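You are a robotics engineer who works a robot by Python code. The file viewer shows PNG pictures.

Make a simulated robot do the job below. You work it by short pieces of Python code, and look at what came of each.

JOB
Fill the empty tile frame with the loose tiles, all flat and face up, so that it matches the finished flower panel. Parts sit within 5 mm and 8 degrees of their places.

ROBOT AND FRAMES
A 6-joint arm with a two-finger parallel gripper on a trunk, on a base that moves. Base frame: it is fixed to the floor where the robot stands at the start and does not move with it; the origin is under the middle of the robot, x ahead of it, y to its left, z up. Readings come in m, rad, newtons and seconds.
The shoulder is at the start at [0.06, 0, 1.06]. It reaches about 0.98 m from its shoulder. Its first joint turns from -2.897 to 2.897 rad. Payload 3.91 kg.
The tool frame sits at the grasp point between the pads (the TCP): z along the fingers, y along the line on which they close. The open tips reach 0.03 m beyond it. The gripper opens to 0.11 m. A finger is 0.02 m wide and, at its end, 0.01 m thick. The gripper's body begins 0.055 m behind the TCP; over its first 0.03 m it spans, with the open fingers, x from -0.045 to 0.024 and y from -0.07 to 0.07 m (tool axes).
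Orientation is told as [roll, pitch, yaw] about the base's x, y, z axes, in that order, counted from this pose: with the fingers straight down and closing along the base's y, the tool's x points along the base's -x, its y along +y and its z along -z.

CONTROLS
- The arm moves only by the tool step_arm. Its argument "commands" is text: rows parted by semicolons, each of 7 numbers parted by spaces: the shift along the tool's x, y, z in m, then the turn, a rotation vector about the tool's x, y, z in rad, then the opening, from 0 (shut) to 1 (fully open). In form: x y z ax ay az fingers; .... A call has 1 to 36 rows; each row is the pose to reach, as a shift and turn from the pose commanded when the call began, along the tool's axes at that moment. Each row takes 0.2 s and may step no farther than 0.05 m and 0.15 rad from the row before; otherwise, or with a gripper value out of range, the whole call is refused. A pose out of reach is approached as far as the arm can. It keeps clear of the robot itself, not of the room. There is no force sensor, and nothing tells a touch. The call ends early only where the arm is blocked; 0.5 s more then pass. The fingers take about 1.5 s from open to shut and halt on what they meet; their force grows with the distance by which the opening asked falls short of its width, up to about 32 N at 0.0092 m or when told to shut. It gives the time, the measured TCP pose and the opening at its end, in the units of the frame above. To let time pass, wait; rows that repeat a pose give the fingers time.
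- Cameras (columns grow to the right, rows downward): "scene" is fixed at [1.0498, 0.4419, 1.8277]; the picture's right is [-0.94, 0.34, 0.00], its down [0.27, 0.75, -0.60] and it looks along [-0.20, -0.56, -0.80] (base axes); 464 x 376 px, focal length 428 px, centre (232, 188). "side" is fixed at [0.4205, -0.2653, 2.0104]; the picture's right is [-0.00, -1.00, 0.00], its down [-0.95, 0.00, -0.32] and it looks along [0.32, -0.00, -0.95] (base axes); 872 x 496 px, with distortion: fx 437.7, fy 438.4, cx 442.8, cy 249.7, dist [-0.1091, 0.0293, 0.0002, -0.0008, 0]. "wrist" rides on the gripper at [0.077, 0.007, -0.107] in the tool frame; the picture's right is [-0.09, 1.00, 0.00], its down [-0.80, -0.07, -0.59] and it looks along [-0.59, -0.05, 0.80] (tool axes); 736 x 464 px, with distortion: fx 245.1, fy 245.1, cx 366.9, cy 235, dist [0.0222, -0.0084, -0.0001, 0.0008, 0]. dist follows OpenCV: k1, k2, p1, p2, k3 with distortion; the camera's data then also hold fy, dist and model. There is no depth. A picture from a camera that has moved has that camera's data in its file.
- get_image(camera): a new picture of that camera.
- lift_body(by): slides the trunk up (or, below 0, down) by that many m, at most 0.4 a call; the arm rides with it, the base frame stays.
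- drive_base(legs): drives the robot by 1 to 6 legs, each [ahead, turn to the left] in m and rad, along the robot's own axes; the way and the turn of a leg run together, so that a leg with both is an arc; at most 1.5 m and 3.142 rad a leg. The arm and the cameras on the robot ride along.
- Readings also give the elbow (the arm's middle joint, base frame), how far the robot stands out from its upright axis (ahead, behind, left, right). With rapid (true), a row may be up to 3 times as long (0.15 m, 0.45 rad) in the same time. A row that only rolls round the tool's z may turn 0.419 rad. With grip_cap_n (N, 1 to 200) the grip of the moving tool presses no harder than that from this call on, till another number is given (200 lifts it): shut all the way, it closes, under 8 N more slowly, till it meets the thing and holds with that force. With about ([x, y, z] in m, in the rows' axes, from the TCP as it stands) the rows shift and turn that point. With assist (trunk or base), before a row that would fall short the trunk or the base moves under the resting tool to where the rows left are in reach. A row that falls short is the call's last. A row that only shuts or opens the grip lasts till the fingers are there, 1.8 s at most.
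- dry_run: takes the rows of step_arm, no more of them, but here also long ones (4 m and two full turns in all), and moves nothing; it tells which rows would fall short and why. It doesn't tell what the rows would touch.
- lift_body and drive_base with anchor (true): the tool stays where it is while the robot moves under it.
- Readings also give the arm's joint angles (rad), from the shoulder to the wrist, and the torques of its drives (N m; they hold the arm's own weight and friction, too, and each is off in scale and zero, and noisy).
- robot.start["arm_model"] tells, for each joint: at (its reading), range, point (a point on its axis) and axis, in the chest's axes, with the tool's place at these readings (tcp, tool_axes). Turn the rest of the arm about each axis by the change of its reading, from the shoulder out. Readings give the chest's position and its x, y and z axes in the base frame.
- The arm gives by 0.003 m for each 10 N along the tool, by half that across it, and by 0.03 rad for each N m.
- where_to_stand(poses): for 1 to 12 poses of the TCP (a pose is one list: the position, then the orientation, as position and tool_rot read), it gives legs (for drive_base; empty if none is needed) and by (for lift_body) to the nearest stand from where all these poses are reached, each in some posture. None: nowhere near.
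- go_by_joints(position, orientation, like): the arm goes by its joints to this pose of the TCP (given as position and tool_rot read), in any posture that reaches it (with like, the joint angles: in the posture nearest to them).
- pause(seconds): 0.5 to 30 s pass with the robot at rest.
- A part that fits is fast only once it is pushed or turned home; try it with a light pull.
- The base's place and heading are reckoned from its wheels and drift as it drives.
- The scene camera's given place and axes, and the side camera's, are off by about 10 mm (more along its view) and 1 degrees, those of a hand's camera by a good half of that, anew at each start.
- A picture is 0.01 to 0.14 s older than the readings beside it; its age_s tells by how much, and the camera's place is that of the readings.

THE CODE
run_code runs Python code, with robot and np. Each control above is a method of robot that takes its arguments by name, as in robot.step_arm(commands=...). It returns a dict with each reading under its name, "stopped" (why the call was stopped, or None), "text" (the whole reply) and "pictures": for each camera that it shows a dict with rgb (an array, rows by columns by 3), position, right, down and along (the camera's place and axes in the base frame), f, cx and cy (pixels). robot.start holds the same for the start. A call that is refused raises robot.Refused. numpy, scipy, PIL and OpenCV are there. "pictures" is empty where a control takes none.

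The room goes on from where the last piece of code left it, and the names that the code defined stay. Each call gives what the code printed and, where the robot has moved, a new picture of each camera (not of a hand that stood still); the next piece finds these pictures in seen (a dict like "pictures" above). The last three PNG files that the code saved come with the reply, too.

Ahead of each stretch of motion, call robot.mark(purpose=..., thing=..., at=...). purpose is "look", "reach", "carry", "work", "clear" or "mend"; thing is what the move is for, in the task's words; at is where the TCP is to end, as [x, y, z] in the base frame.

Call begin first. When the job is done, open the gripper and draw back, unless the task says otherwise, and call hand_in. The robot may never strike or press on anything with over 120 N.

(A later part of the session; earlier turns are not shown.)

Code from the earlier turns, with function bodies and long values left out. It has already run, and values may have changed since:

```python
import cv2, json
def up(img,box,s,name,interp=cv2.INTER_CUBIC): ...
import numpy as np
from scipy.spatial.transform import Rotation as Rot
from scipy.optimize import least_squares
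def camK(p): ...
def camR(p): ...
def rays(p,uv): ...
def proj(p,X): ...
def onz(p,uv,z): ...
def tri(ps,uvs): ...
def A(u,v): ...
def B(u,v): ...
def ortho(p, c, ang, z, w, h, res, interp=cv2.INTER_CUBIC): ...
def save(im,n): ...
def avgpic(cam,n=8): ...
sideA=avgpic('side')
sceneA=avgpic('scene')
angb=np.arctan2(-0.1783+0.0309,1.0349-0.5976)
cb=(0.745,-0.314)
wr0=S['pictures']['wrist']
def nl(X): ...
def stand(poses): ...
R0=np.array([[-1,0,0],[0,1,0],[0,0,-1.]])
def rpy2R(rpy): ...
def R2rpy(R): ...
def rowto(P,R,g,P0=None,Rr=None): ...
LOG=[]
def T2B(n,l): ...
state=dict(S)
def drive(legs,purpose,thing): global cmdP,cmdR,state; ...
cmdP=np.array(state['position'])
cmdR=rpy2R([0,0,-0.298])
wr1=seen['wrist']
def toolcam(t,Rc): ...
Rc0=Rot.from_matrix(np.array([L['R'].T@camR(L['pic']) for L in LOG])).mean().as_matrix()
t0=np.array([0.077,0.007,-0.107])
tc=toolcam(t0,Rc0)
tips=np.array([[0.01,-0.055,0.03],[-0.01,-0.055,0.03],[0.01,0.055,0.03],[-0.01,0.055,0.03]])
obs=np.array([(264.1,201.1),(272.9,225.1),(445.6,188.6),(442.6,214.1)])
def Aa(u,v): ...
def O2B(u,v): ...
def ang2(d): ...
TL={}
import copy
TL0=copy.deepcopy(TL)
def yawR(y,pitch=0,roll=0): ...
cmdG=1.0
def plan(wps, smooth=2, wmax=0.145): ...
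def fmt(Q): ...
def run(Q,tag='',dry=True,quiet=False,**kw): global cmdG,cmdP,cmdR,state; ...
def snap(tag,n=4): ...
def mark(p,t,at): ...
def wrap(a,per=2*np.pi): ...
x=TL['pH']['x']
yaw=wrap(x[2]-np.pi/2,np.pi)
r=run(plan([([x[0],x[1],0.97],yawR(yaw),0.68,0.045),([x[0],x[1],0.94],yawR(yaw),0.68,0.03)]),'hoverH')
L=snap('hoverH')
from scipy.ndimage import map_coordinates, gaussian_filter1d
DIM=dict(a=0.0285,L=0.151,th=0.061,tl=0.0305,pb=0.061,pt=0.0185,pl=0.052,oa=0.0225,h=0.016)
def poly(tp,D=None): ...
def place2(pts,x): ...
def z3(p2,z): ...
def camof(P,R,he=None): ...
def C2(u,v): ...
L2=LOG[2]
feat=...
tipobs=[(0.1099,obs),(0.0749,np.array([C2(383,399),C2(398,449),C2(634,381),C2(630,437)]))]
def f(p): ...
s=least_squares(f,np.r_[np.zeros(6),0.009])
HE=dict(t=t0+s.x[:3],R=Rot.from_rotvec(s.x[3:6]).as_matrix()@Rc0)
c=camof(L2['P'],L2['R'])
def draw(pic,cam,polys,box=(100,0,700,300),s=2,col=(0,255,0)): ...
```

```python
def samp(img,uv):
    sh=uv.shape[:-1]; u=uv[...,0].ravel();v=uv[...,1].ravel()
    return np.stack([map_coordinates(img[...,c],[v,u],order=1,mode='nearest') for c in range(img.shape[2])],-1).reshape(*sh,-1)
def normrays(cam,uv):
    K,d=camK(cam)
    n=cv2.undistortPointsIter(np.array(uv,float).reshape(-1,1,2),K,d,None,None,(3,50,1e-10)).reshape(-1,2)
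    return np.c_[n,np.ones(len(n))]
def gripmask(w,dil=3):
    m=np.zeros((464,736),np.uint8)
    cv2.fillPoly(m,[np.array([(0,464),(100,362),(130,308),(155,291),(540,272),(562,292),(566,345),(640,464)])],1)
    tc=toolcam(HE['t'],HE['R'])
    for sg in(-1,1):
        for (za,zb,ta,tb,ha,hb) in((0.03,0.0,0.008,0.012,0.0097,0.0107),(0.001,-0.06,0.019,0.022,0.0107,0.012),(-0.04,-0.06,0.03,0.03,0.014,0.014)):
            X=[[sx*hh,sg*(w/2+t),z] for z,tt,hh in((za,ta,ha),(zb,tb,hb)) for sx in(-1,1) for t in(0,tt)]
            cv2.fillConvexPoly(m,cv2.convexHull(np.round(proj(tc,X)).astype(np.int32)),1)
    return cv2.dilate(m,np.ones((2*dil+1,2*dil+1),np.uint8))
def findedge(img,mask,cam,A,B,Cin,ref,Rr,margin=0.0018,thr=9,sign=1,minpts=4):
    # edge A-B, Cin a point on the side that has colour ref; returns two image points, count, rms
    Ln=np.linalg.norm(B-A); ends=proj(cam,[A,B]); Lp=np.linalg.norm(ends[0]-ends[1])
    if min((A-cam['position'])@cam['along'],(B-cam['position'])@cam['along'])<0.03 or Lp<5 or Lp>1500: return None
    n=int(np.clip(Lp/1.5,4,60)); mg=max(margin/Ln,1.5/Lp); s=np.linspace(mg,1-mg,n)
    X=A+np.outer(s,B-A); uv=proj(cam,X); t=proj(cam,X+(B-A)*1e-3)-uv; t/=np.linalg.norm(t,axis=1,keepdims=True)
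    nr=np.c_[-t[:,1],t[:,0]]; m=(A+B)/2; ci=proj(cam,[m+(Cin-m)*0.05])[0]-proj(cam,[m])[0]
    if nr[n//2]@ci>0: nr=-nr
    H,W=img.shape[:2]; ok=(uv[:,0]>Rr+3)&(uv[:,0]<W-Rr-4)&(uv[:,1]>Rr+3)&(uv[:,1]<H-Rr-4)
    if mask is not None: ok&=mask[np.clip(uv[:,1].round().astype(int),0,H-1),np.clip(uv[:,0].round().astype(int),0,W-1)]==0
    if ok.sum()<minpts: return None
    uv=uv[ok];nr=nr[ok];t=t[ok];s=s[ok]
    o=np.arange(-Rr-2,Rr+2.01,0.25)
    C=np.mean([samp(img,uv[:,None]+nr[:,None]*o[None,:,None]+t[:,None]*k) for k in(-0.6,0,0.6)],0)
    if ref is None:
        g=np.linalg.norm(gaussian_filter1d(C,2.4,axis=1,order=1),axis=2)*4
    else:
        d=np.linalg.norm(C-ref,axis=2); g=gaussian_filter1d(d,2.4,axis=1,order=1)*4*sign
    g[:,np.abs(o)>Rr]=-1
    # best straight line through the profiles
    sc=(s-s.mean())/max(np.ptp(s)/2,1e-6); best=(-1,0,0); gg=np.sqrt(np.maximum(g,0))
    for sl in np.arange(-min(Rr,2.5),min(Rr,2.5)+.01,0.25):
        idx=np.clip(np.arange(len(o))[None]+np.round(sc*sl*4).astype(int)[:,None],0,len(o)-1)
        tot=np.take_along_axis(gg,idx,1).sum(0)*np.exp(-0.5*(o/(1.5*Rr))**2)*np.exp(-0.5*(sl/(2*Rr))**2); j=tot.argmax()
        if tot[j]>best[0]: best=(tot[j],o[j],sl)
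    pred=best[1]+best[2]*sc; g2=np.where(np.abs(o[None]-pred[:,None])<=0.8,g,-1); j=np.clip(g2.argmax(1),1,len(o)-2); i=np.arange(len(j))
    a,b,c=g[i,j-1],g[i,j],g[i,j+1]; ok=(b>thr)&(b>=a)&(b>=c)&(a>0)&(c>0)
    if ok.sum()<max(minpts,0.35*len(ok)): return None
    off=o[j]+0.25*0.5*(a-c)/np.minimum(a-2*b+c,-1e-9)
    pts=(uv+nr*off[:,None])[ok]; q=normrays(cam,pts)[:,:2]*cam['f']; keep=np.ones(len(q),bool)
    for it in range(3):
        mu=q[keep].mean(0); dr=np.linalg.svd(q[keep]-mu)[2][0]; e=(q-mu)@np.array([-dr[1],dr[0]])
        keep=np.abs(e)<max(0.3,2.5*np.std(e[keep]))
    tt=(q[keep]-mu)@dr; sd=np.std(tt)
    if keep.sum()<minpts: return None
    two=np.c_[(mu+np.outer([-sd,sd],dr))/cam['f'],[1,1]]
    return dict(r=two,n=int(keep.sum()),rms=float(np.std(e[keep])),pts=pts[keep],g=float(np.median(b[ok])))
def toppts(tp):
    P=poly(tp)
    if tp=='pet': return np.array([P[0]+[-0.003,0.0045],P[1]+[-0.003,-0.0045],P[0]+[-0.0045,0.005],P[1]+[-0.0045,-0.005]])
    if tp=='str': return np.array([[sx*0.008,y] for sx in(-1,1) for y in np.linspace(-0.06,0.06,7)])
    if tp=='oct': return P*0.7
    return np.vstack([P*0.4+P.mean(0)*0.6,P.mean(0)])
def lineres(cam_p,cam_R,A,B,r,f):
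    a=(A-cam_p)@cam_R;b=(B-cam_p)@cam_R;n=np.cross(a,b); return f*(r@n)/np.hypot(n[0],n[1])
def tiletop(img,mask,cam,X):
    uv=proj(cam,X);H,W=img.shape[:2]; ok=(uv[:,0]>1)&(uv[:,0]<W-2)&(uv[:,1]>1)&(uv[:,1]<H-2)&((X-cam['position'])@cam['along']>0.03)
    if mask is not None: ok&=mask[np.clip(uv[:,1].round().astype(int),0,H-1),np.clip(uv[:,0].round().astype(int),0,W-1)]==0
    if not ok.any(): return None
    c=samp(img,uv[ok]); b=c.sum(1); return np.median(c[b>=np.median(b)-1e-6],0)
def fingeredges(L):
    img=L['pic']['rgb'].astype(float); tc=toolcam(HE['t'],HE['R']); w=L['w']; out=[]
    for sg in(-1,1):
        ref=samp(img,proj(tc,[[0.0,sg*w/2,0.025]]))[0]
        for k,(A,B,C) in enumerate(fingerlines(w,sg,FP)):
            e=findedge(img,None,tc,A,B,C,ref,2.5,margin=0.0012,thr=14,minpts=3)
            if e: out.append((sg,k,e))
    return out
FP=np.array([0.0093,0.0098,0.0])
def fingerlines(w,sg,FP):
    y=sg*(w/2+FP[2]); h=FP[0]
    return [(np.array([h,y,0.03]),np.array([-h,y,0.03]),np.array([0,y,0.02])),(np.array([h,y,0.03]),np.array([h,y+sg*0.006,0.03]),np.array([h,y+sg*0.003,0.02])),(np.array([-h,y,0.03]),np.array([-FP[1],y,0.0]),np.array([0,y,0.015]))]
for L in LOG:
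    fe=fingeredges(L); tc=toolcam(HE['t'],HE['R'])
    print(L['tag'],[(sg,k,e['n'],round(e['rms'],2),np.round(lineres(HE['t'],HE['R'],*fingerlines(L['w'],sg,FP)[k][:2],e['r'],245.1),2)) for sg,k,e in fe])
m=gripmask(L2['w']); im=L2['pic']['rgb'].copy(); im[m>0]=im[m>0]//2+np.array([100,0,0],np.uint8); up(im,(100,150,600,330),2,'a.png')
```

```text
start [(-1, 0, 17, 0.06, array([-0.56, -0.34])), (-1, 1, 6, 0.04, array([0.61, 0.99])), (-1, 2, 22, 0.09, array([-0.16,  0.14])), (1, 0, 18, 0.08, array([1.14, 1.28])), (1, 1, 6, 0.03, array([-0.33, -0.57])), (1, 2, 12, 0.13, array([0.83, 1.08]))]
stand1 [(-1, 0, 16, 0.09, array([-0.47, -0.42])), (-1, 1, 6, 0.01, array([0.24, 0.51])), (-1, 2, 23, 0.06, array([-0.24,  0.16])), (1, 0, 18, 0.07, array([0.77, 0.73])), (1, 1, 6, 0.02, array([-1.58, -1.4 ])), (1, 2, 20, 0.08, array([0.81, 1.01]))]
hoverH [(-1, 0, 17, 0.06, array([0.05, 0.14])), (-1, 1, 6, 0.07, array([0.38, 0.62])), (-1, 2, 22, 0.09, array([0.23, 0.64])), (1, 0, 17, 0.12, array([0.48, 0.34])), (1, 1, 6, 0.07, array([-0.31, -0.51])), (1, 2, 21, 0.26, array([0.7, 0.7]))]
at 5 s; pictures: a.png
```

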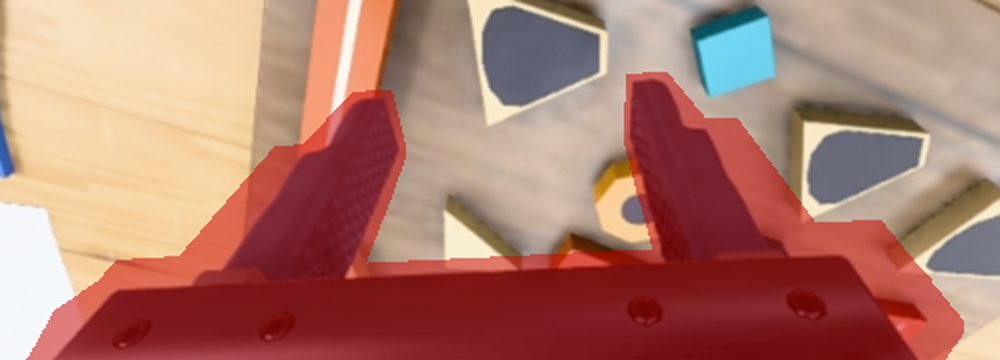

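```python
from scipy.sparse import lil_matrix
DK=['a','L','th','tl','pb','pt','pl','oa','h']
class BA:
    def __init__(s):
        s.v={};s.m={};s.sg={};s.pics={};s.inst={};s.obs=[];s.fobs=[]
        s.add('he',np.r_[HE['t']-t0,Rot.from_matrix(HE['R']@Rc0.T).as_rotvec()],np.zeros(6),[0.006]*3+[0.01]*3)
        s.add('dim',[DIM[k] for k in DK],None,0.003); s.add('fp',FP,[0.0095,0.01,0],[0.0006,0.0006,0.0005])
    def add(s,k,v,m=None,sg=1.):
        s.v[k]=np.array(v,float).ravel().copy(); s.m[k]=np.array(v if m is None else m,float).ravel().copy(); s.sg[k]=np.broadcast_to(np.array(sg,float),s.v[k].shape).copy()
    def he(s,v=None):
        v=v or s.v; return dict(t=t0+v['he'][:3],R=Rot.from_rotvec(v['he'][3:]).as_matrix()@Rc0)
    def dim(s,v=None): v=v or s.v; return dict(zip(DK,v['dim']))
    def addwrist(s,name,L,see,sig=(0.0006,0.003),wm=0.5,fing=False):
        P=L['P'];R=L['R']
        if 'cP' in L and wm<1: P=wm*P+(1-wm)*L['cP']; R=Rot.from_matrix([R,L['cR']]).mean([wm,1-wm]).as_matrix()
        s.pics[name]=dict(L=L,pic=L['pic'],P=P,R=R,wrist=True,see=list(see),img=L['pic']['rgb'].astype(float),mask=gripmask(L['w']),fing=fing)
        s.add('p:'+name,np.zeros(6),None,[sig[0]]*3+[sig[1]]*3)
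    def addfixed(s,name,pic,see,key=None):
        s.pics[name]=dict(pic=pic,P=pic['position'],R=camR(pic),wrist=False,see=list(see),img=pic['rgb'].astype(float),mask=None,fing=False)
        s.add('p:'+name,np.zeros(6),None,[0.015]*3+[0.02]*3)
    def tool(s,name,v=None):
        v=v or s.v;p=s.pics[name];d=v['p:'+name]; return p['P']+d[:3],Rot.from_rotvec(d[3:]).as_matrix()@p['R']
    def campose(s,name,v=None):
        P,R=s.tool(name,v)
        if s.pics[name]['wrist']: h=s.he(v); return P+R@h['t'],R@h['R']
        return P,R
    def cam(s,name):
        P,R=s.campose(name); c={k:x for k,x in s.pics[name]['pic'].items() if k!='rgb'}; c.update(position=P,right=R[:,0],down=R[:,1],along=R[:,2]); return c
    def addtile(s,name,tp,x,zk,sg=(0.02,0.02,0.3)):
        s.inst[name]=dict(type=tp,zk=zk); s.add('t:'+name,x,None,sg)
    def world(s,name,p2,v=None,dz=0.):
        v=v or s.v; return z3(place2(p2,v['t:'+name]),v[s.inst[name]['zk']][0]+dz)
    def verts(s,name,v=None,lev=0):
        D=s.dim(v); return s.world(name,poly(s.inst[name]['type'],D),v,-lev*D['h'])
    def measure(s,Rr=2.5,pics=None,bottom=True,maxrms=0.25):
        pics=pics or list(s.pics); s.obs=[o for o in s.obs if o[0] not in pics]; s.fobs=[o for o in s.fobs if o[0] not in pics]
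        for pn in pics:
            p=s.pics[pn];c=s.cam(pn)
            if p['fing']: s.fobs+=[(pn,sg,k,e) for sg,k,e in fingeredges(p['L'])]
            for tn in p['see']:
                tp=s.inst[tn]['type'];V=s.verts(tn);ref=tiletop(p['img'],p['mask'],c,s.world(tn,toppts(tp)))
                if ref is None: continue
                if not p['wrist'] and tp=='pet': ref=np.array([245,225,185.])
                for i in range(len(V)):
                    A,B=V[i],V[(i+1)%len(V)]
                    e=findedge(p['img'],p['mask'],c,A,B,V.mean(0),ref,Rr if p['wrist'] else min(Rr,1.5))
                    if e and e['rms']<maxrms: s.obs.append((pn,tn,i,0,e))
                    out=np.cross(B-A,[0,0,1]);out/=np.linalg.norm(out); h=s.dim()['h']
                    if bottom and p['wrist'] and out@(c['position']-A)>0:
                        m=(A+B)/2; uu=proj(c,[m,m-[0,0,h]]); tt=np.diff(proj(c,[A,B]),axis=0)[0];tt/=np.linalg.norm(tt); d=uu[1]-uu[0]
                        if abs(d[0]*tt[1]-d[1]*tt[0])>7:
                            rf=tiletop(p['img'],p['mask'],c,np.array([m-[0,0,0.7*h]]))
                            if rf is None: continue
                            e=findedge(p['img'],p['mask'],c,A-[0,0,h],B-[0,0,h],m,rf,min(Rr,2.5),thr=6)
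                            if e and e['rms']<maxrms: s.obs.append((pn,tn,i,1,e))
    def osig(s,o): return (0.15+0.4/np.sqrt(o[4]['n']))*(2 if o[3] else 1)*(1 if s.pics[o[0]]['wrist'] else 1.5)
    def res(s,v):
        cp={pn:s.campose(pn,v) for pn in s.pics}; VV={}; r=[]
        if s.obs:
            AA=[];BB=[]
            for pn,tn,i,lev,e in s.obs:
                if (tn,lev) not in VV: VV[tn,lev]=s.verts(tn,v,lev)
                V=VV[tn,lev];AA.append(V[i]);BB.append(V[(i+1)%len(V)])
            Pp=np.array([cp[o[0]][0] for o in s.obs]);Rr=np.array([cp[o[0]][1] for o in s.obs])
            n=np.einsum('ni,nij->nj',np.cross(np.array(AA)-Pp,np.array(BB)-Pp),Rr)
            r.append((np.einsum('nkj,nj->nk',s._r,n)/np.hypot(n[:,0],n[:,1])[:,None]*s._w[:,None]).ravel())
        h=s.he(v)
        for pn,sg,k,e in s.fobs:
            A,B,_=fingerlines(s.pics[pn]['L']['w'],sg,v['fp'])[k]; r.append(lineres(h['t'],h['R'],A,B,e['r'],245.1)/0.4)
        return np.concatenate(r) if r else np.zeros(0)
    def solve(s,free=None,iters=6,verbose=True):
        keys=[k for k in s.v if (free is None or free(k))]; idx={};n=0
        for k in keys: idx[k]=slice(n,n+len(s.v[k]));n+=len(s.v[k])
        s._r=np.array([o[4]['r'] for o in s.obs]);s._w=np.array([s.pics[o[0]]['pic']['f']/s.osig(o) for o in s.obs])
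        m=np.concatenate([s.m[k] for k in keys]);sg=np.concatenate([s.sg[k] for k in keys]);x=np.concatenate([s.v[k] for k in keys])
        def un(x): v=dict(s.v); v.update({k:x[idx[k]] for k in keys}); return v
        # column groups: all tiles' j-th parameter at once, all pictures' j-th at once
        rp=[o[0] for o in s.obs for _ in(0,1)]+[None]*(2*len(s.fobs)); rt=[o[1] for o in s.obs for _ in(0,1)]+[None]*(2*len(s.fobs)); rp=np.array(rp);rt=np.array(rt)
        for it in range(iters):
            r=s.res(un(x));J=np.zeros((len(r),n))
            for pre,rows in(('p:',rp),('t:',rt)):
                ks=[k for k in keys if k.startswith(pre)]
                for j in range(max([len(s.v[k]) for k in ks],default=0)):
                    y=x.copy()
                    for k in ks:
                        if j<len(s.v[k]): y[idx[k].start+j]+=1e-6
                    d=(s.res(un(y))-r)/1e-6
                    for k in ks:
                        if j<len(s.v[k]): mm=rows==k[2:]; J[mm,idx[k].start+j]=d[mm]
            for k in keys:
                if k[:2] in('p:','t:'): continue
                for j in range(idx[k].start,idx[k].stop):
                    y=x.copy();y[j]+=1e-6;J[:,j]=(s.res(un(y))-r)/1e-6
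            c=3. if it<2 else 1.5
            w=1/(1+(r/c)**2) if it>0 else 1/np.sqrt(1+(r/c)**2)
            H=J.T@(J*w[:,None])+np.diag(1/sg**2); x=x-np.linalg.solve(H,J.T@(w*r)+(x-m)/sg**2)
        s.v=un(x); s.v={k:np.array(a) for k,a in s.v.items()}; s.r=s.res(s.v); sd=np.sqrt(np.diag(np.linalg.inv(H))); s.sd={k:sd[idx[k]] for k in keys}
        if verbose: print('edges',len(s.obs),'median|r|',round(np.median(np.abs(s.r)),2),'>3:',int((np.abs(s.r)>3).sum()))
    def show(s,pn,box=(100,0,700,300),sc=2,extra=[]):
        im=draw(s.pics[pn]['pic'],s.cam(pn),[s.verts(t) for t in s.pics[pn]['see']]+list(extra),box,sc)
        for j,o in enumerate(s.obs):
            if o[0]==pn:
                bad=np.abs(s.r[2*j:2*j+2]).max()>3 if len(s.r)>=2*j+2 else False
                for u in o[4]['pts'][::2]:
                    q=(u-[box[0],box[1]]+.5)*sc-.5; cv2.circle(im,tuple(np.round(q*16).astype(int)),16,(255,0,0) if bad else (0,0,255),-1,cv2.LINE_AA,4)
        return im
ba=BA(); ba.add('zb',[0.851],None,0.01)
off=np.array([0.005,0.0105,0])
for k,t in TL0.items(): ba.addtile(k,t['type'],t['x']+off,'zb')
ba.addfixed('side',sideA,TL0); ba.addfixed('scene',sceneA,TL0)
for nm in('side','scene'): ba.v['p:'+nm][:3]=[0.005,0.0105,0.004]
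for i in range(2):
    ba.measure(1.5); ba.solve(free=lambda k:k.startswith('t:'))
ba.addwrist('hoverH',L2,['s4','pH','q4','pG','pF','q3','oc','t4'],fing=True)
ba.addwrist('stand1',LOG[1],['s4','q4','pG','pF','q3','q2','s2'],sig=(0.001,0.003),fing=True)
ba.measure(5,pics=['hoverH','stand1'],bottom=False); ba.solve()
for Rr in(3,2,1.5):
    ba.measure(Rr); ba.solve()
for k in ['he','dim','fp','zb','p:hoverH','p:stand1','p:side','p:scene','t:pH']: print(k,ba.v[k],ba.sd[k])
save(ba.show('hoverH'),'a.png'); save(ba.show('stand1',(400,160,720,340),4),'b.png')
```

```text
edges 153 median|r| 0.56 >3: 2
edges 154 median|r| 0.57 >3: 2
edges 191 median|r| 0.31 >3: 8
edges 213 median|r| 0.29 >3: 3
edges 211 median|r| 0.29 >3: 3
edges 211 median|r| 0.27 >3: 3
he [-0.0008  0.0087  0.0024  0.0098  0.0073 -0.0052] [0.0006 0.0004 0.0009 0.0022 0.0032 0.002 ]
dim [0.0266 0.1493 0.061  0.0303 0.0611 0.0196 0.0528 0.0215 0.0133] [0.0001 0.0008 0.0011 0.0006 0.0004 0.0004 0.0003 0.0002 0.0003]
fp [0.0096 0.0099 0.0003] [0.0002 0.0004 0.0003]
zb [0.859] [0.0014]
p:hoverH [ 0.     -0.0002 -0.0004 -0.0013  0.002  -0.0007] [0.0006 0.0006 0.0006 0.0021 0.0025 0.0022]
p:stand1 [ 0.0001  0.0005  0.001   0.0003 -0.0018  0.0006] [0.0009 0.0008 0.0008 0.0023 0.0024 0.002 ]
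p:side [0.01   0.0055 0.0033 0.0028 0.0066 0.0043] [0.0072 0.0083 0.0046 0.0069 0.0063 0.0032]
p:scene [-0.0081  0.0104  0.0025 -0.0026  0.      0.006 ] [0.0054 0.0044 0.0052 0.0033 0.0034 0.0032]
t:pH [ 0.5702 -0.3599 -1.4452] [0.0009 0.0006 0.0067]
at 5 s; pictures: a.png, b.png
```

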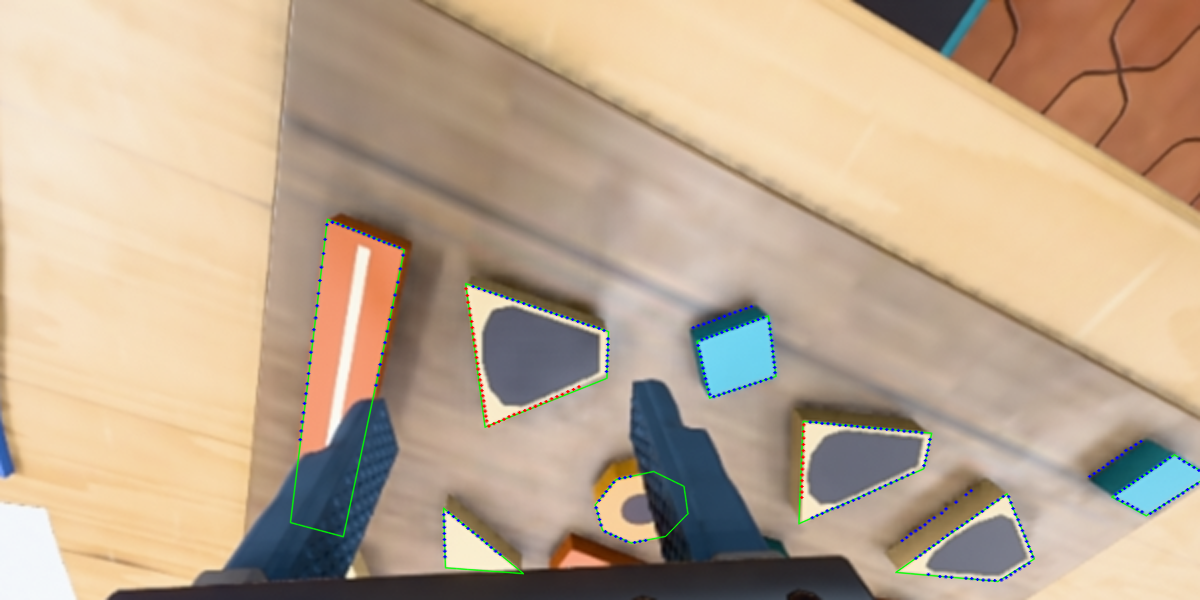

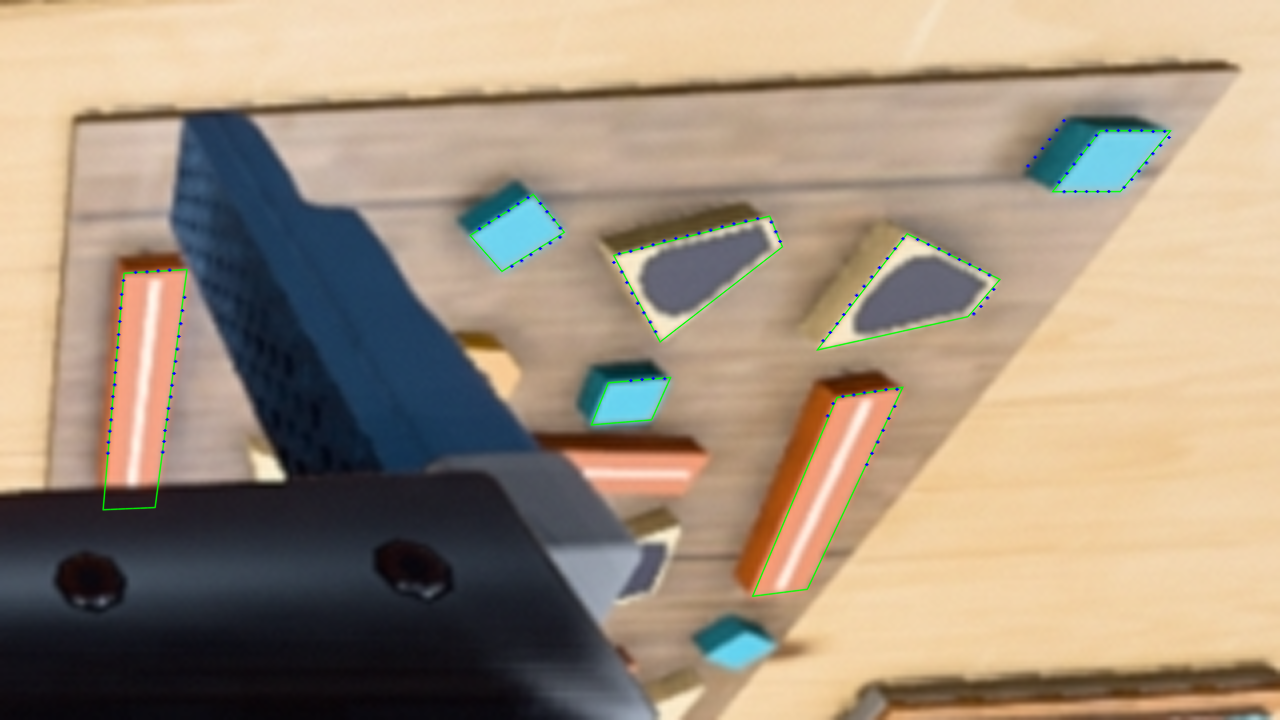

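```python
def sync(ba):
    global HE,DIM,FP
    HE=ba.he();DIM=ba.dim();FP=ba.v['fp'].copy()
sync(ba)
x=ba.v['t:pH']; yaw=wrap(x[2]-np.pi/2,np.pi); zt=ba.v['zb'][0]
r=run(plan([([x[0],x[1],0.912],yawR(yaw),0.64,0.018),([x[0],x[1],zt+0.022],yawR(yaw),0.64,0.012)]),'downH')
L=snap('downH')
ba.addwrist('downH',L,['s4','pH','q4','pG','pF','oc'],fing=True)
for Rr in(3,2): ba.measure(Rr,pics=['downH']); ba.solve()
for k in ['he','dim','fp','zb','p:hoverH','p:downH','t:pH']: print(k,ba.v[k],ba.sd[k])
save(ba.show('downH'),'a.png')
i1=ortho(dict(ba.cam('hoverH'),rgb=L2['pic']['rgb']),ba.v['t:pH'][:2],ba.v['t:pH'][2],ba.v['zb'][0],0.07,0.07,0.0001)
i2=ortho(dict(ba.cam('downH'),rgb=L['pic']['rgb']),ba.v['t:pH'][:2],ba.v['t:pH'][2],ba.v['zb'][0],0.07,0.07,0.0001)
save(np.hstack([i1,i2]),'b.png')
```

```text
downH rows 7 t 7.1 pos [ 0.5709 -0.3585  0.8803] err mm [ 0.7  1.4 -0.7] rot err [-0.     0.001  0.   ] w 0.071 stopped None
   joints [0.567, 0.466, 0.0, 2.215, -0.002, 0.463, -0.986] trunk [-0.485, 0.125]
edges 233 median|r| 0.3 >3: 4
edges 231 median|r| 0.3 >3: 3
he [-0.0009  0.0087  0.0024  0.0103  0.008  -0.005 ] [0.0006 0.0004 0.0008 0.0018 0.0026 0.0019]
dim [0.0266 0.1492 0.061  0.0302 0.0608 0.0193 0.0525 0.0214 0.0133] [0.0001 0.0007 0.0011 0.0006 0.0003 0.0003 0.0002 0.0002 0.0002]
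fp [0.0095 0.0099 0.0002] [0.0002 0.0003 0.0002]
zb [0.8589] [0.0011]
p:hoverH [ 0.0006  0.     -0.0002 -0.0013  0.0032 -0.0006] [0.0004 0.0004 0.0004 0.0018 0.0023 0.0018]
p:downH [-0.0006 -0.0003 -0.0003 -0.0006 -0.0006  0.0004] [0.0004 0.0004 0.0004 0.0018 0.0023 0.0018]
t:pH [ 0.5706 -0.3597 -1.4385] [0.0007 0.0004 0.0045]
at 7 s; pictures: scene, wrist, side, a.png, b.png
```

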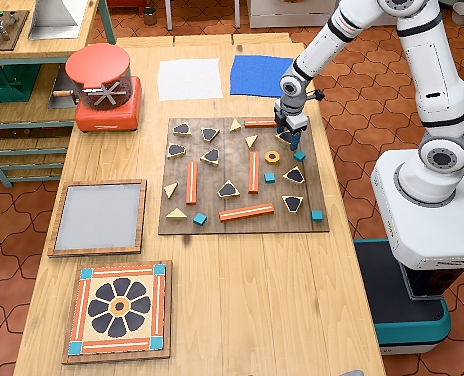

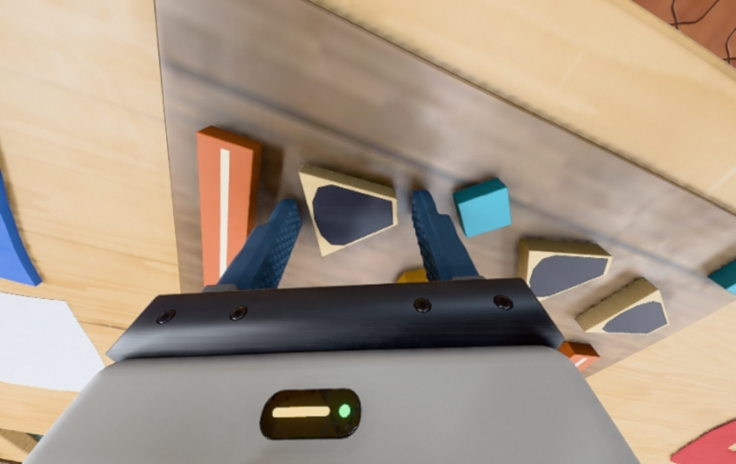

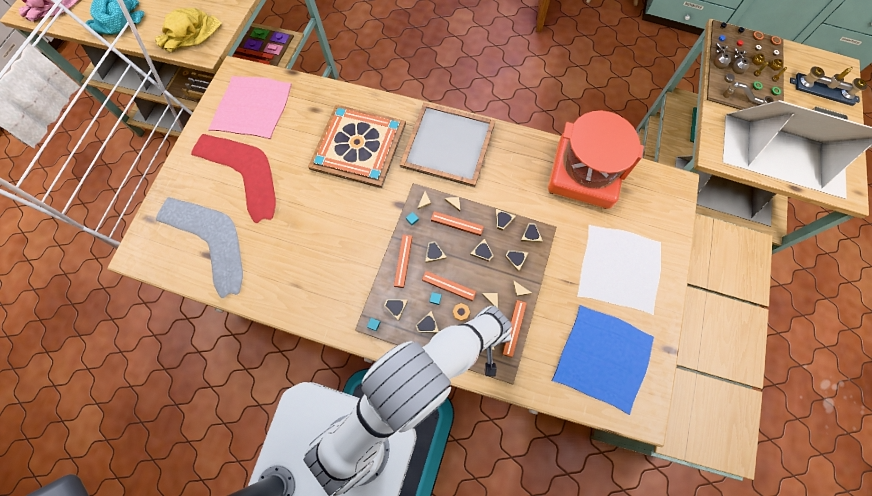

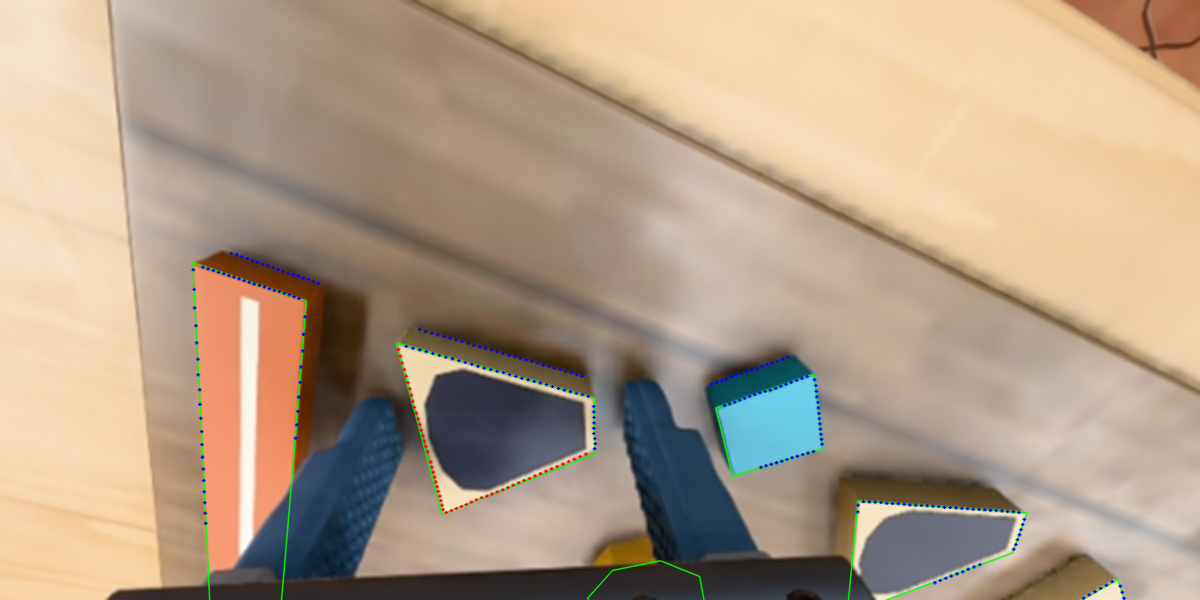

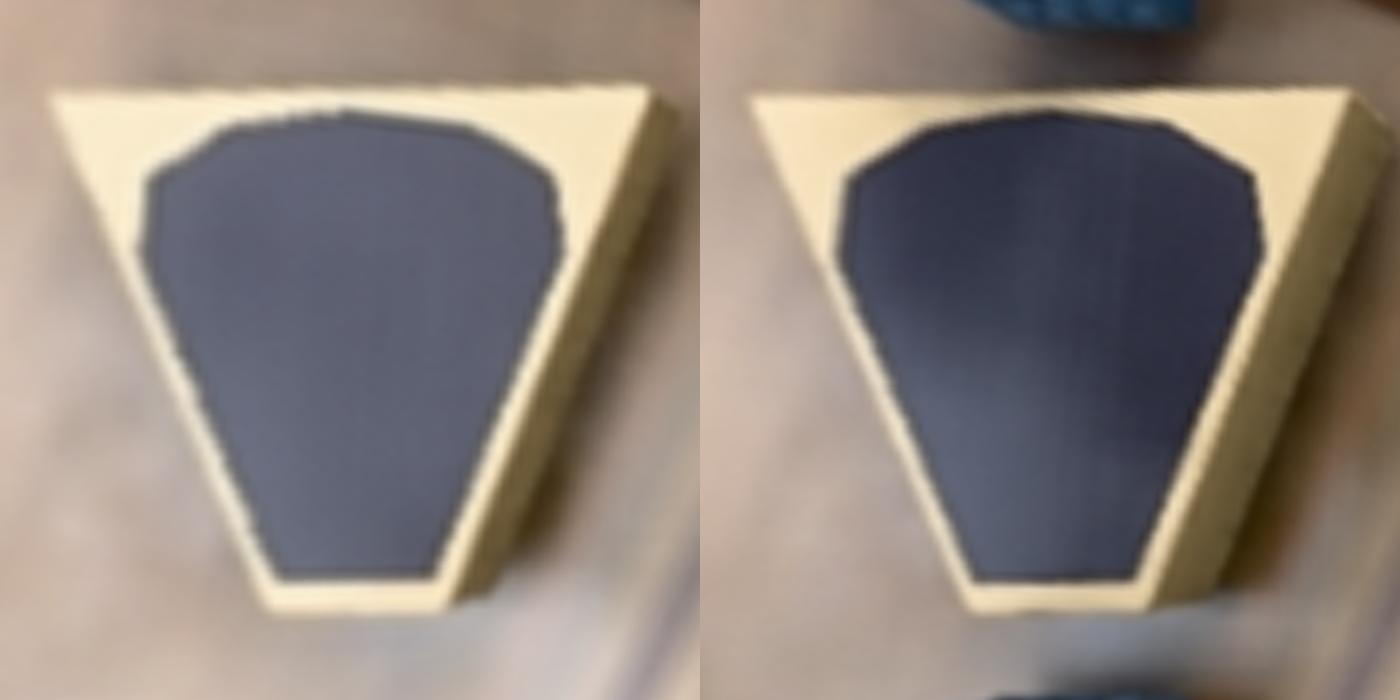

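```python
PAT=np.array([0.0239,0.0224,0.0121,0.0172,0.0204,0.0094,0.0214,-0.0231,0.0082])
def patpoly(p): 
    h=[[p[1],p[2]],[p[3],p[4]],[p[5],p[6]],[p[7],p[8]]]
    return np.array([[p[0],0]]+h+[[a,-b] for a,b in h[::-1]])
def _verts(s,name,v=None,lev=0):
    v=v or s.v;D=s.dim(v);tp=s.inst[name]['type']
    if lev==2: return s.world(name,patpoly(v['pat']),v,0.0)
    return s.world(name,poly(tp,D),v,-lev*D['h'])
BA.verts=_verts
def _measure(s,Rr=2.5,pics=None,bottom=True,maxrms=0.25):
    pics=pics or list(s.pics); s.obs=[o for o in s.obs if o[0] not in pics]; s.fobs=[o for o in s.fobs if o[0] not in pics]
    for pn in pics:
        p=s.pics[pn];c=s.cam(pn);R1=Rr if p['wrist'] else min(Rr,1.5)
        if p['fing']: s.fobs+=[(pn,sg,k,e) for sg,k,e in fingeredges(p['L'])]
        for tn in p['see']:
            tp=s.inst[tn]['type'];V=s.verts(tn)
            if tp=='frame': s.measframe(pn,tn,c,R1); continue
            mmpx=np.linalg.norm(V.mean(0)-c['position'])/c['f']
            if tp=='pet':
                W=s.verts(tn,lev=2); rf=tiletop(p['img'],p['mask'],c,W*0.6+W.mean(0)*0.4)
                if rf is not None:
                    for i in range(9):
                        e=findedge(p['img'],p['mask'],c,W[i],W[(i+1)%9],W.mean(0),rf,R1,margin=0.001,thr=20,minpts=3)
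                        if e and e['rms']<maxrms: s.obs.append((pn,tn,i,2,e))
                if mmpx>0.0009 or Rr>3: continue
            ref=tiletop(p['img'],p['mask'],c,s.world(tn,toppts(tp)))
            if ref is None: continue
            for i in range(len(V)):
                A,B=V[i],V[(i+1)%len(V)]
                e=findedge(p['img'],p['mask'],c,A,B,V.mean(0),ref,min(R1,1.25) if tp=='pet' else R1)
                if e and e['rms']<maxrms: s.obs.append((pn,tn,i,0,e))
                out=np.cross(B-A,[0,0,1]);out/=np.linalg.norm(out); h=s.dim()['h']
                if bottom and p['wrist'] and out@(c['position']-A)>0:
                    m=(A+B)/2; uu=proj(c,[m,m-[0,0,h]]); tt=np.diff(proj(c,[A,B]),axis=0)[0];tt/=np.linalg.norm(tt); d=uu[1]-uu[0]
                    if abs(d[0]*tt[1]-d[1]*tt[0])>7:
                        rf=tiletop(p['img'],p['mask'],c,np.array([m-[0,0,0.7*h]]))
                        if rf is None: continue
                        e=findedge(p['img'],p['mask'],c,A-[0,0,h],B-[0,0,h],m,rf,min(Rr,2.5),thr=6)
                        if e and e['rms']<maxrms: s.obs.append((pn,tn,i,1,e))
BA.measure=_measure
BA.osig=lambda s,o:(0.15+0.4/np.sqrt(o[4]['n']))*(2 if (o[3]==1 or (o[3]==0 and s.inst[o[1]]['type']=='pet')) else 1)*(1 if s.pics[o[0]]['wrist'] else 1.5)
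ba.add('pat',PAT,None,0.0005)
for Rr in(2,1.5): ba.measure(Rr); ba.solve()
for k in ['he','dim','pat','fp','zb','p:hoverH','p:downH','t:pH']: print(k,ba.v[k]*1000,ba.sd[k]*1000)
sync(ba)
def fullcam(ba,n): return dict(ba.cam(n),rgb=ba.pics[n]['pic']['rgb'])
def planez(c1,c2,c,w,h,zs,res=0.001,ang=-0.3):
    out=[]
    for z in zs:
        a=[]
        for cc in(c1,c2):
            g=ortho(cc,c,ang,z,w,h,res).astype(np.float32).mean(2); g=cv2.GaussianBlur(g,(0,0),2)-cv2.GaussianBlur(g,(0,0),8); a.append(g.ravel()-g.mean())
        out.append(a[0]@a[1]/np.linalg.norm(a[0])/np.linalg.norm(a[1]))
    i=np.argmax(out); return round(zs[i],4),round(out[i],2)
cs,cn=fullcam(ba,'side'),fullcam(ba,'scene'); zs=np.arange(0.825,0.86,0.0005)
for c in [(0.93,0.23),(0.9,0.35),(0.7,0.3),(1.17,-0.2),(0.7,-0.36),(0.88,0.5)]: print('table',c,planez(cs,cn,T2B(*c),0.08,0.12,zs))
print('table wrist',planez(fullcam(ba,'hoverH'),fullcam(ba,'downH'),T2B(0.555,-0.1),0.2,0.03,zs,0.0005),planez(fullcam(ba,'hoverH'),fullcam(ba,'downH'),T2B(0.65,-0.335),0.04,0.12,zs,0.0005))
print('board wrist',planez(fullcam(ba,'hoverH'),fullcam(ba,'downH'),T2B(0.6,-0.21),0.12,0.03,zs,0.0005))
for k in TL0: print(k,nl([[*ba.v['t:'+k][:2],0]])[0,:2],round(np.degrees(ba.v['t:'+k][2]),1),end=' | ')
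```

```text
edges 258 median|r| 0.28 >3: 1
edges 256 median|r| 0.28 >3: 1
he [-0.4615  8.5031  3.1123  8.5903  2.619  -5.0214] [0.5423 0.3591 0.7728 1.7753 2.4749 1.8563]
dim [ 26.4786 149.9736  61.448   30.4282  60.2952  18.1509  51.5361  21.5955  13.4594] [0.1118 0.7181 1.1346 0.6256 0.4946 0.4633 0.2873 0.1761 0.2058]
pat [ 24.114   22.6035  12.0167  17.3729  20.4734   9.6234  21.4456 -23.1445   7.8634] [0.1735 0.1839 0.3091 0.196  0.1587 0.2733 0.1228 0.1493 0.0997]
fp [9.5322 9.7855 0.0917] [0.173  0.3469 0.233 ]
zb [859.7601] [1.0546]
p:hoverH [ 0.3622  0.0676 -0.1264 -1.2314  0.3014 -1.0235] [0.4149 0.4051 0.4164 1.7427 2.2082 1.7798]
p:downH [-0.3384 -0.285  -0.0033 -0.0762  0.4836 -1.0943] [0.4228 0.4141 0.4421 1.7456 2.2331 1.7853]
t:pH [  570.3498  -359.4929 -1430.4688] [0.6941 0.4243 4.1463]
table (0.93, 0.23) (np.float64(0.836), np.float32(0.93))
table (0.9, 0.35) (np.float64(0.8355), np.float32(0.94))
table (0.7, 0.3) (np.float64(0.8365), np.float32(0.95))
table (1.17, -0.2) (np.float64(0.8395), np.float32(0.76))
table (0.7, -0.36) (np.float64(0.8385), np.float32(0.73))
table (0.88, 0.5) (np.float64(0.8415), np.float32(0.15))
table wrist (np.float64(0.825), np.float32(0.36)) (np.float64(0.86), np.float32(-0.1))
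board wrist (np.float64(0.8475), np.float32(0.92))
t1 [0.9881 0.0889] -110.5 | t2 [1.0143 0.007 ] -40.0 | t3 [ 0.8073 -0.2366] 144.6 | t4 [ 0.7706 -0.1728] -46.3 | pA [ 0.9973 -0.1415] -21.6 | pB [ 0.9832 -0.2294] 174.7 | pC [ 0.8871 -0.1136] 46.8 | pD [ 0.897  -0.2035] -119.5 | pE [0.8477 0.0202] -167.6 | pF [0.668  0.0758] -112.9 | pG [ 0.6456 -0.0212] -69.7 | pH [ 0.6508 -0.1759] -82.0 | q1 [0.9255 0.1107] -48.2 | q2 [ 0.722  -0.0233] -13.6 | q3 [0.6063 0.113 ] -21.2 | q4 [ 0.6234 -0.1034] 26.0 | s1 [ 0.9488 -0.017 ] 161.7 | s2 [0.7973 0.0945] 82.7 | s3 [ 0.7662 -0.0481] 156.9 | s4 [ 0.7061 -0.2489] 72.7 | oc [ 0.7066 -0.1007] -25.0 |
at 7 s; pictures: none, as the robot has not moved
```

```python
def fly(P1,R1,g1,zc,vup=0.02,vdown=0.02,pre=None,last=0.008,vlast=0.006,g0=None,gup=None,v=0.045):
    # lift to zc, cross over, come down on P1
    P0=cmdP.copy();P1=np.array(P1,float);g0=cmdG if g0 is None else g0; w=[]
    d=np.linalg.norm(P1[:2]-P0[:2]); u=(P1[:2]-P0[:2])/max(d,1e-6); k=min(0.03,d/3)
    if zc-P0[2]>0.025: w.append(([P0[0],P0[1],zc-0.02],cmdR,g0,vup))
    w.append(([*(P0[:2]+u*k),zc],Rot.from_rotvec(Rot.from_matrix(R1@cmdR.T).as_rotvec()*k/max(d,1e-6)*0.5).as_matrix()@cmdR,g0,v*0.8))
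    if zc-P1[2]>0.025:
        w.append(([*(P1[:2]-u*k),zc],Rot.from_rotvec(-Rot.from_matrix(R1@cmdR.T).as_rotvec()*k/max(d,1e-6)*0.5).as_matrix()@R1,g1,v))
        w.append(([P1[0],P1[1],zc-0.02],R1,g1,v*0.8))
        if last>0 and zc-0.02>P1[2]+last: w.append((P1+[0,0,last],R1,g1,vdown))
        w.append((P1,R1,g1,vlast if last>0 else vdown))
    else: w.append((P1,R1,g1,v))
    return w
def shut(): return np.array([[0,0,0,0,0,0,0.]])
def grip_and(wfun,tag,cap=15):
    global cmdG
    g=cmdG; cmdG=0.; Q=plan(wfun()); cmdG=g
    return run(np.vstack([shut(),Q]),tag,grip_cap_n=cap)
P1=[*T2B(0.945,0.375),0.8735]
mark('carry','petal tile (into reach of the far side)',P1)
r=grip_and(lambda:fly(P1,yawR(0.0),0,0.935),'carryH')
L=snap('setH'); up(L['pic']['rgb'],(150,100,600,300),3,'a.png')
```

```text
carryH rows 23 t 13.4 pos [1.0139 0.0818 0.8715] err mm [ 0.4  1.2 -2. ] rot err [ 0.003  0.001 -0.001] w 0.0512 stopped None
   joints [-0.471, 1.107, 0.0, 0.918, 0.003, 1.119, 0.173] trunk [-0.485, 0.125]
at 13 s; pictures: scene, wrist, side, a.png
```

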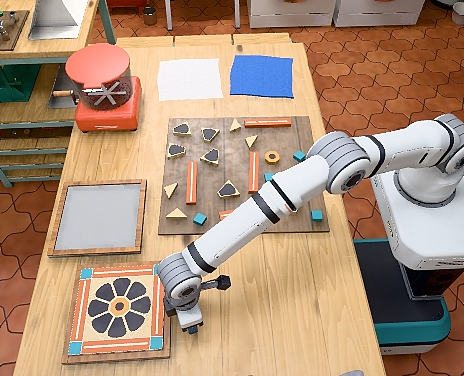

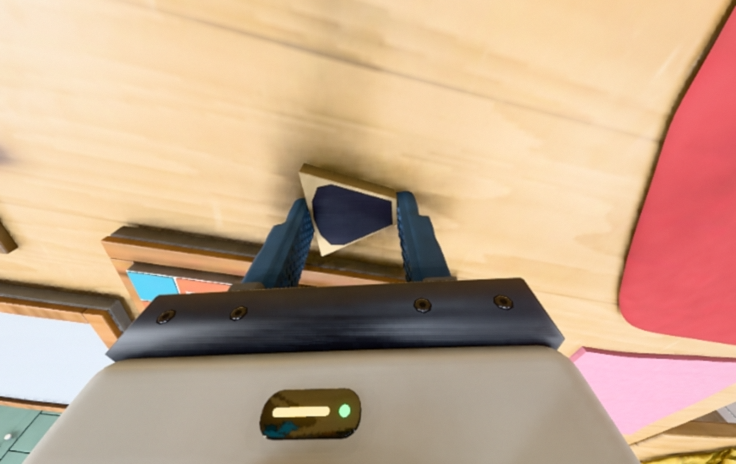

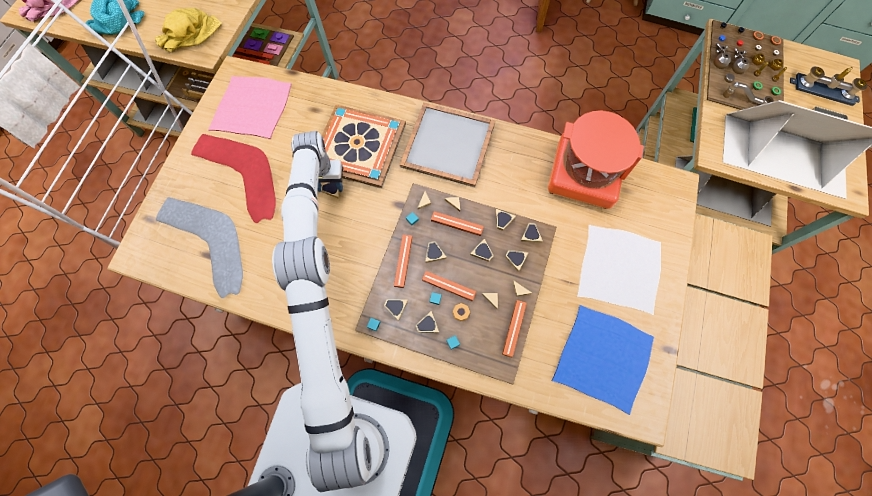

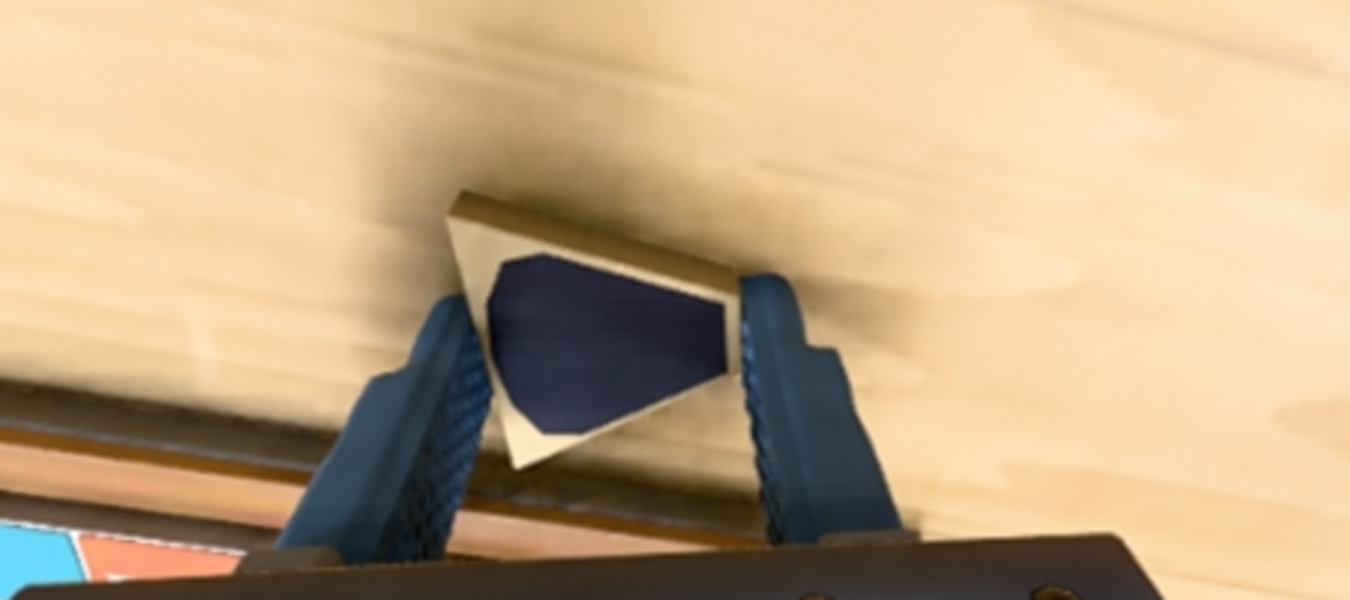

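```python
def _world(s,name,p2,v=None,dz=0.):
    v=v or s.v; x=v['t:'+name]; X=z3(place2(p2,np.r_[0,0,x[2]]),dz)
    if len(x)>3: X=X@Rot.from_rotvec([x[4],x[5],0]).as_matrix().T+[0,0,x[3]]
    return X+[x[0],x[1],v[s.inst[name]['zk']][0]]
BA.world=_world
PAT=ba.v['pat'].copy()
def inhand(L,tp,th0,x0=(0,0),depth=0.008,tilt=0.02,show=None,zs=0.003):
    # pose of the held tile's top face in the hand frame (axes as the base's at yaw 0, origin TCP)
    b=BA(); b.add('pat',PAT); b.add('z',[-0.03])
    b.addwrist('p',dict(pic=L['pic'],P=np.zeros(3),R=R0,w=L['w']),['t']); b.pics['p']['mask']=gripmask(L['w']+0.001,1)
    b.addtile('t',tp,[x0[0],x0[1],th0,depth,0,0],'z',[0.006,0.002,0.1,zs,tilt,tilt])
    for Rr in(4,2.5,1.5,1.5): b.measure(Rr,bottom=Rr<2); b.solve(free=lambda k:k=='t:t',verbose=False)
    x=b.v['t:t']; print('inhand',tp,'xy mm',np.round(x[:2]*1000,2),'th',round(np.degrees(x[2]),2),'depth',round(x[3]*1000,2),'tilt',np.round(np.degrees(x[4:]),1),'sd',np.round(b.sd['t:t'][[0,1,3]]*1000,2),'edges',len(b.obs),'res',round(np.median(np.abs(b.r)),2))
    if show: save(b.show('p',(230,130,490,300),4),show)
    return x,b
inhand(LOG[-2],'pet',-np.pi/2);inhand(L,'pet',-np.pi/2)
mark('clear','petal tile',cmdP+[0,0,0.05])
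r=run([[0,0,0,0,0,0,0.58]],'open',dry=False,quiet=True)
L=snap('openH'); hx,_=inhand(L,'pet',-np.pi/2)
x=ba.v['t:pG']; yaw=wrap(x[2]-np.pi/2,np.pi); zt=ba.v['zb'][0]
mark('reach','petal tile',[x[0],x[1],zt+0.024])
r=run(plan(fly([x[0],x[1],0.925],yawR(yaw),0.62,0.94)),'hoverG')
L=snap('hoverG')
ba.addwrist('hoverG',L,['s4','q4','pG','pF','oc','q3','q2','s2','s3'],fing=True)
for Rr in(3,2): ba.measure(Rr,pics=['hoverG']); ba.solve()
for k in ['he','dim','fp','zb','p:hoverH','p:downH','p:hoverG','t:pG']: print(k,ba.v[k]*1000,ba.sd[k]*1000)
save(ba.show('hoverG'),'a.png')
```

```text
inhand pet xy mm [ 0.19 -0.01] th -89.16 depth 9.09 tilt [-0.2 -0.3] sd [0.16 0.07 0.27] edges 14 res 0.29
inhand pet xy mm [-0.1  -0.19] th -89.22 depth 9.33 tilt [ 0.1 -0.1] sd [0.18 0.09 0.32] edges 12 res 0.26
open rows 1 t 14.2 pos [1.0141 0.0815 0.8711] err mm [ 0.6  0.9 -2.4] rot err [ 0.003  0.001 -0.001] w 0.0639 stopped None
inhand pet xy mm [-0.23 -0.19] th -89.27 depth 9.45 tilt [-0.2 -0.1] sd [0.16 0.08 0.28] edges 14 res 0.35
hoverG rows 16 t 18.1 pos [ 0.6117 -0.212   0.9237] err mm [ 0.9 -1.9 -1.3] rot err [ 0.002 -0.002  0.001] w 0.0679 stopped None
   joints [0.199, 0.258, 0.0, 2.384, 0.007, 0.497, -0.857] trunk [-0.485, 0.125]
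edges 298 median|r| 0.3 >3: 1
edges 298 median|r| 0.3 >3: 1
he [-0.6778  8.567   3.0317  8.7396  4.4917 -4.8938] [0.4823 0.3034 0.7211 1.5157 1.9933 1.5695]
dim [ 26.5329 149.8374  61.3281  30.396   60.442   18.1201  51.7799  21.4589  13.2754] [0.0874 0.5002 1.1194 0.6207 0.4173 0.3931 0.2403 0.0748 0.1481]
fp [9.556  9.7378 0.0771] [0.1595 0.3247 0.2083]
zb [859.1632] [0.9485]
p:hoverH [ 0.3911  0.1234 -0.3533 -1.3599  0.6372 -1.1293] [0.3602 0.3483 0.3578 1.5038 2.0298 1.4927]
p:downH [-0.449  -0.2335 -0.3213 -0.3205 -0.0123 -1.1222] [0.354  0.3424 0.3663 1.5626 2.1212 1.5072]
p:hoverG [ 0.0634 -0.1117  0.5201  0.8648  0.8734  0.4782] [0.4194 0.4443 0.3694 1.547  2.1703 1.5641]
t:pG [  610.7602  -209.9463 -1216.9401] [0.6778 0.4762 4.5174]
at 18 s; pictures: scene, wrist, side, a.png
```

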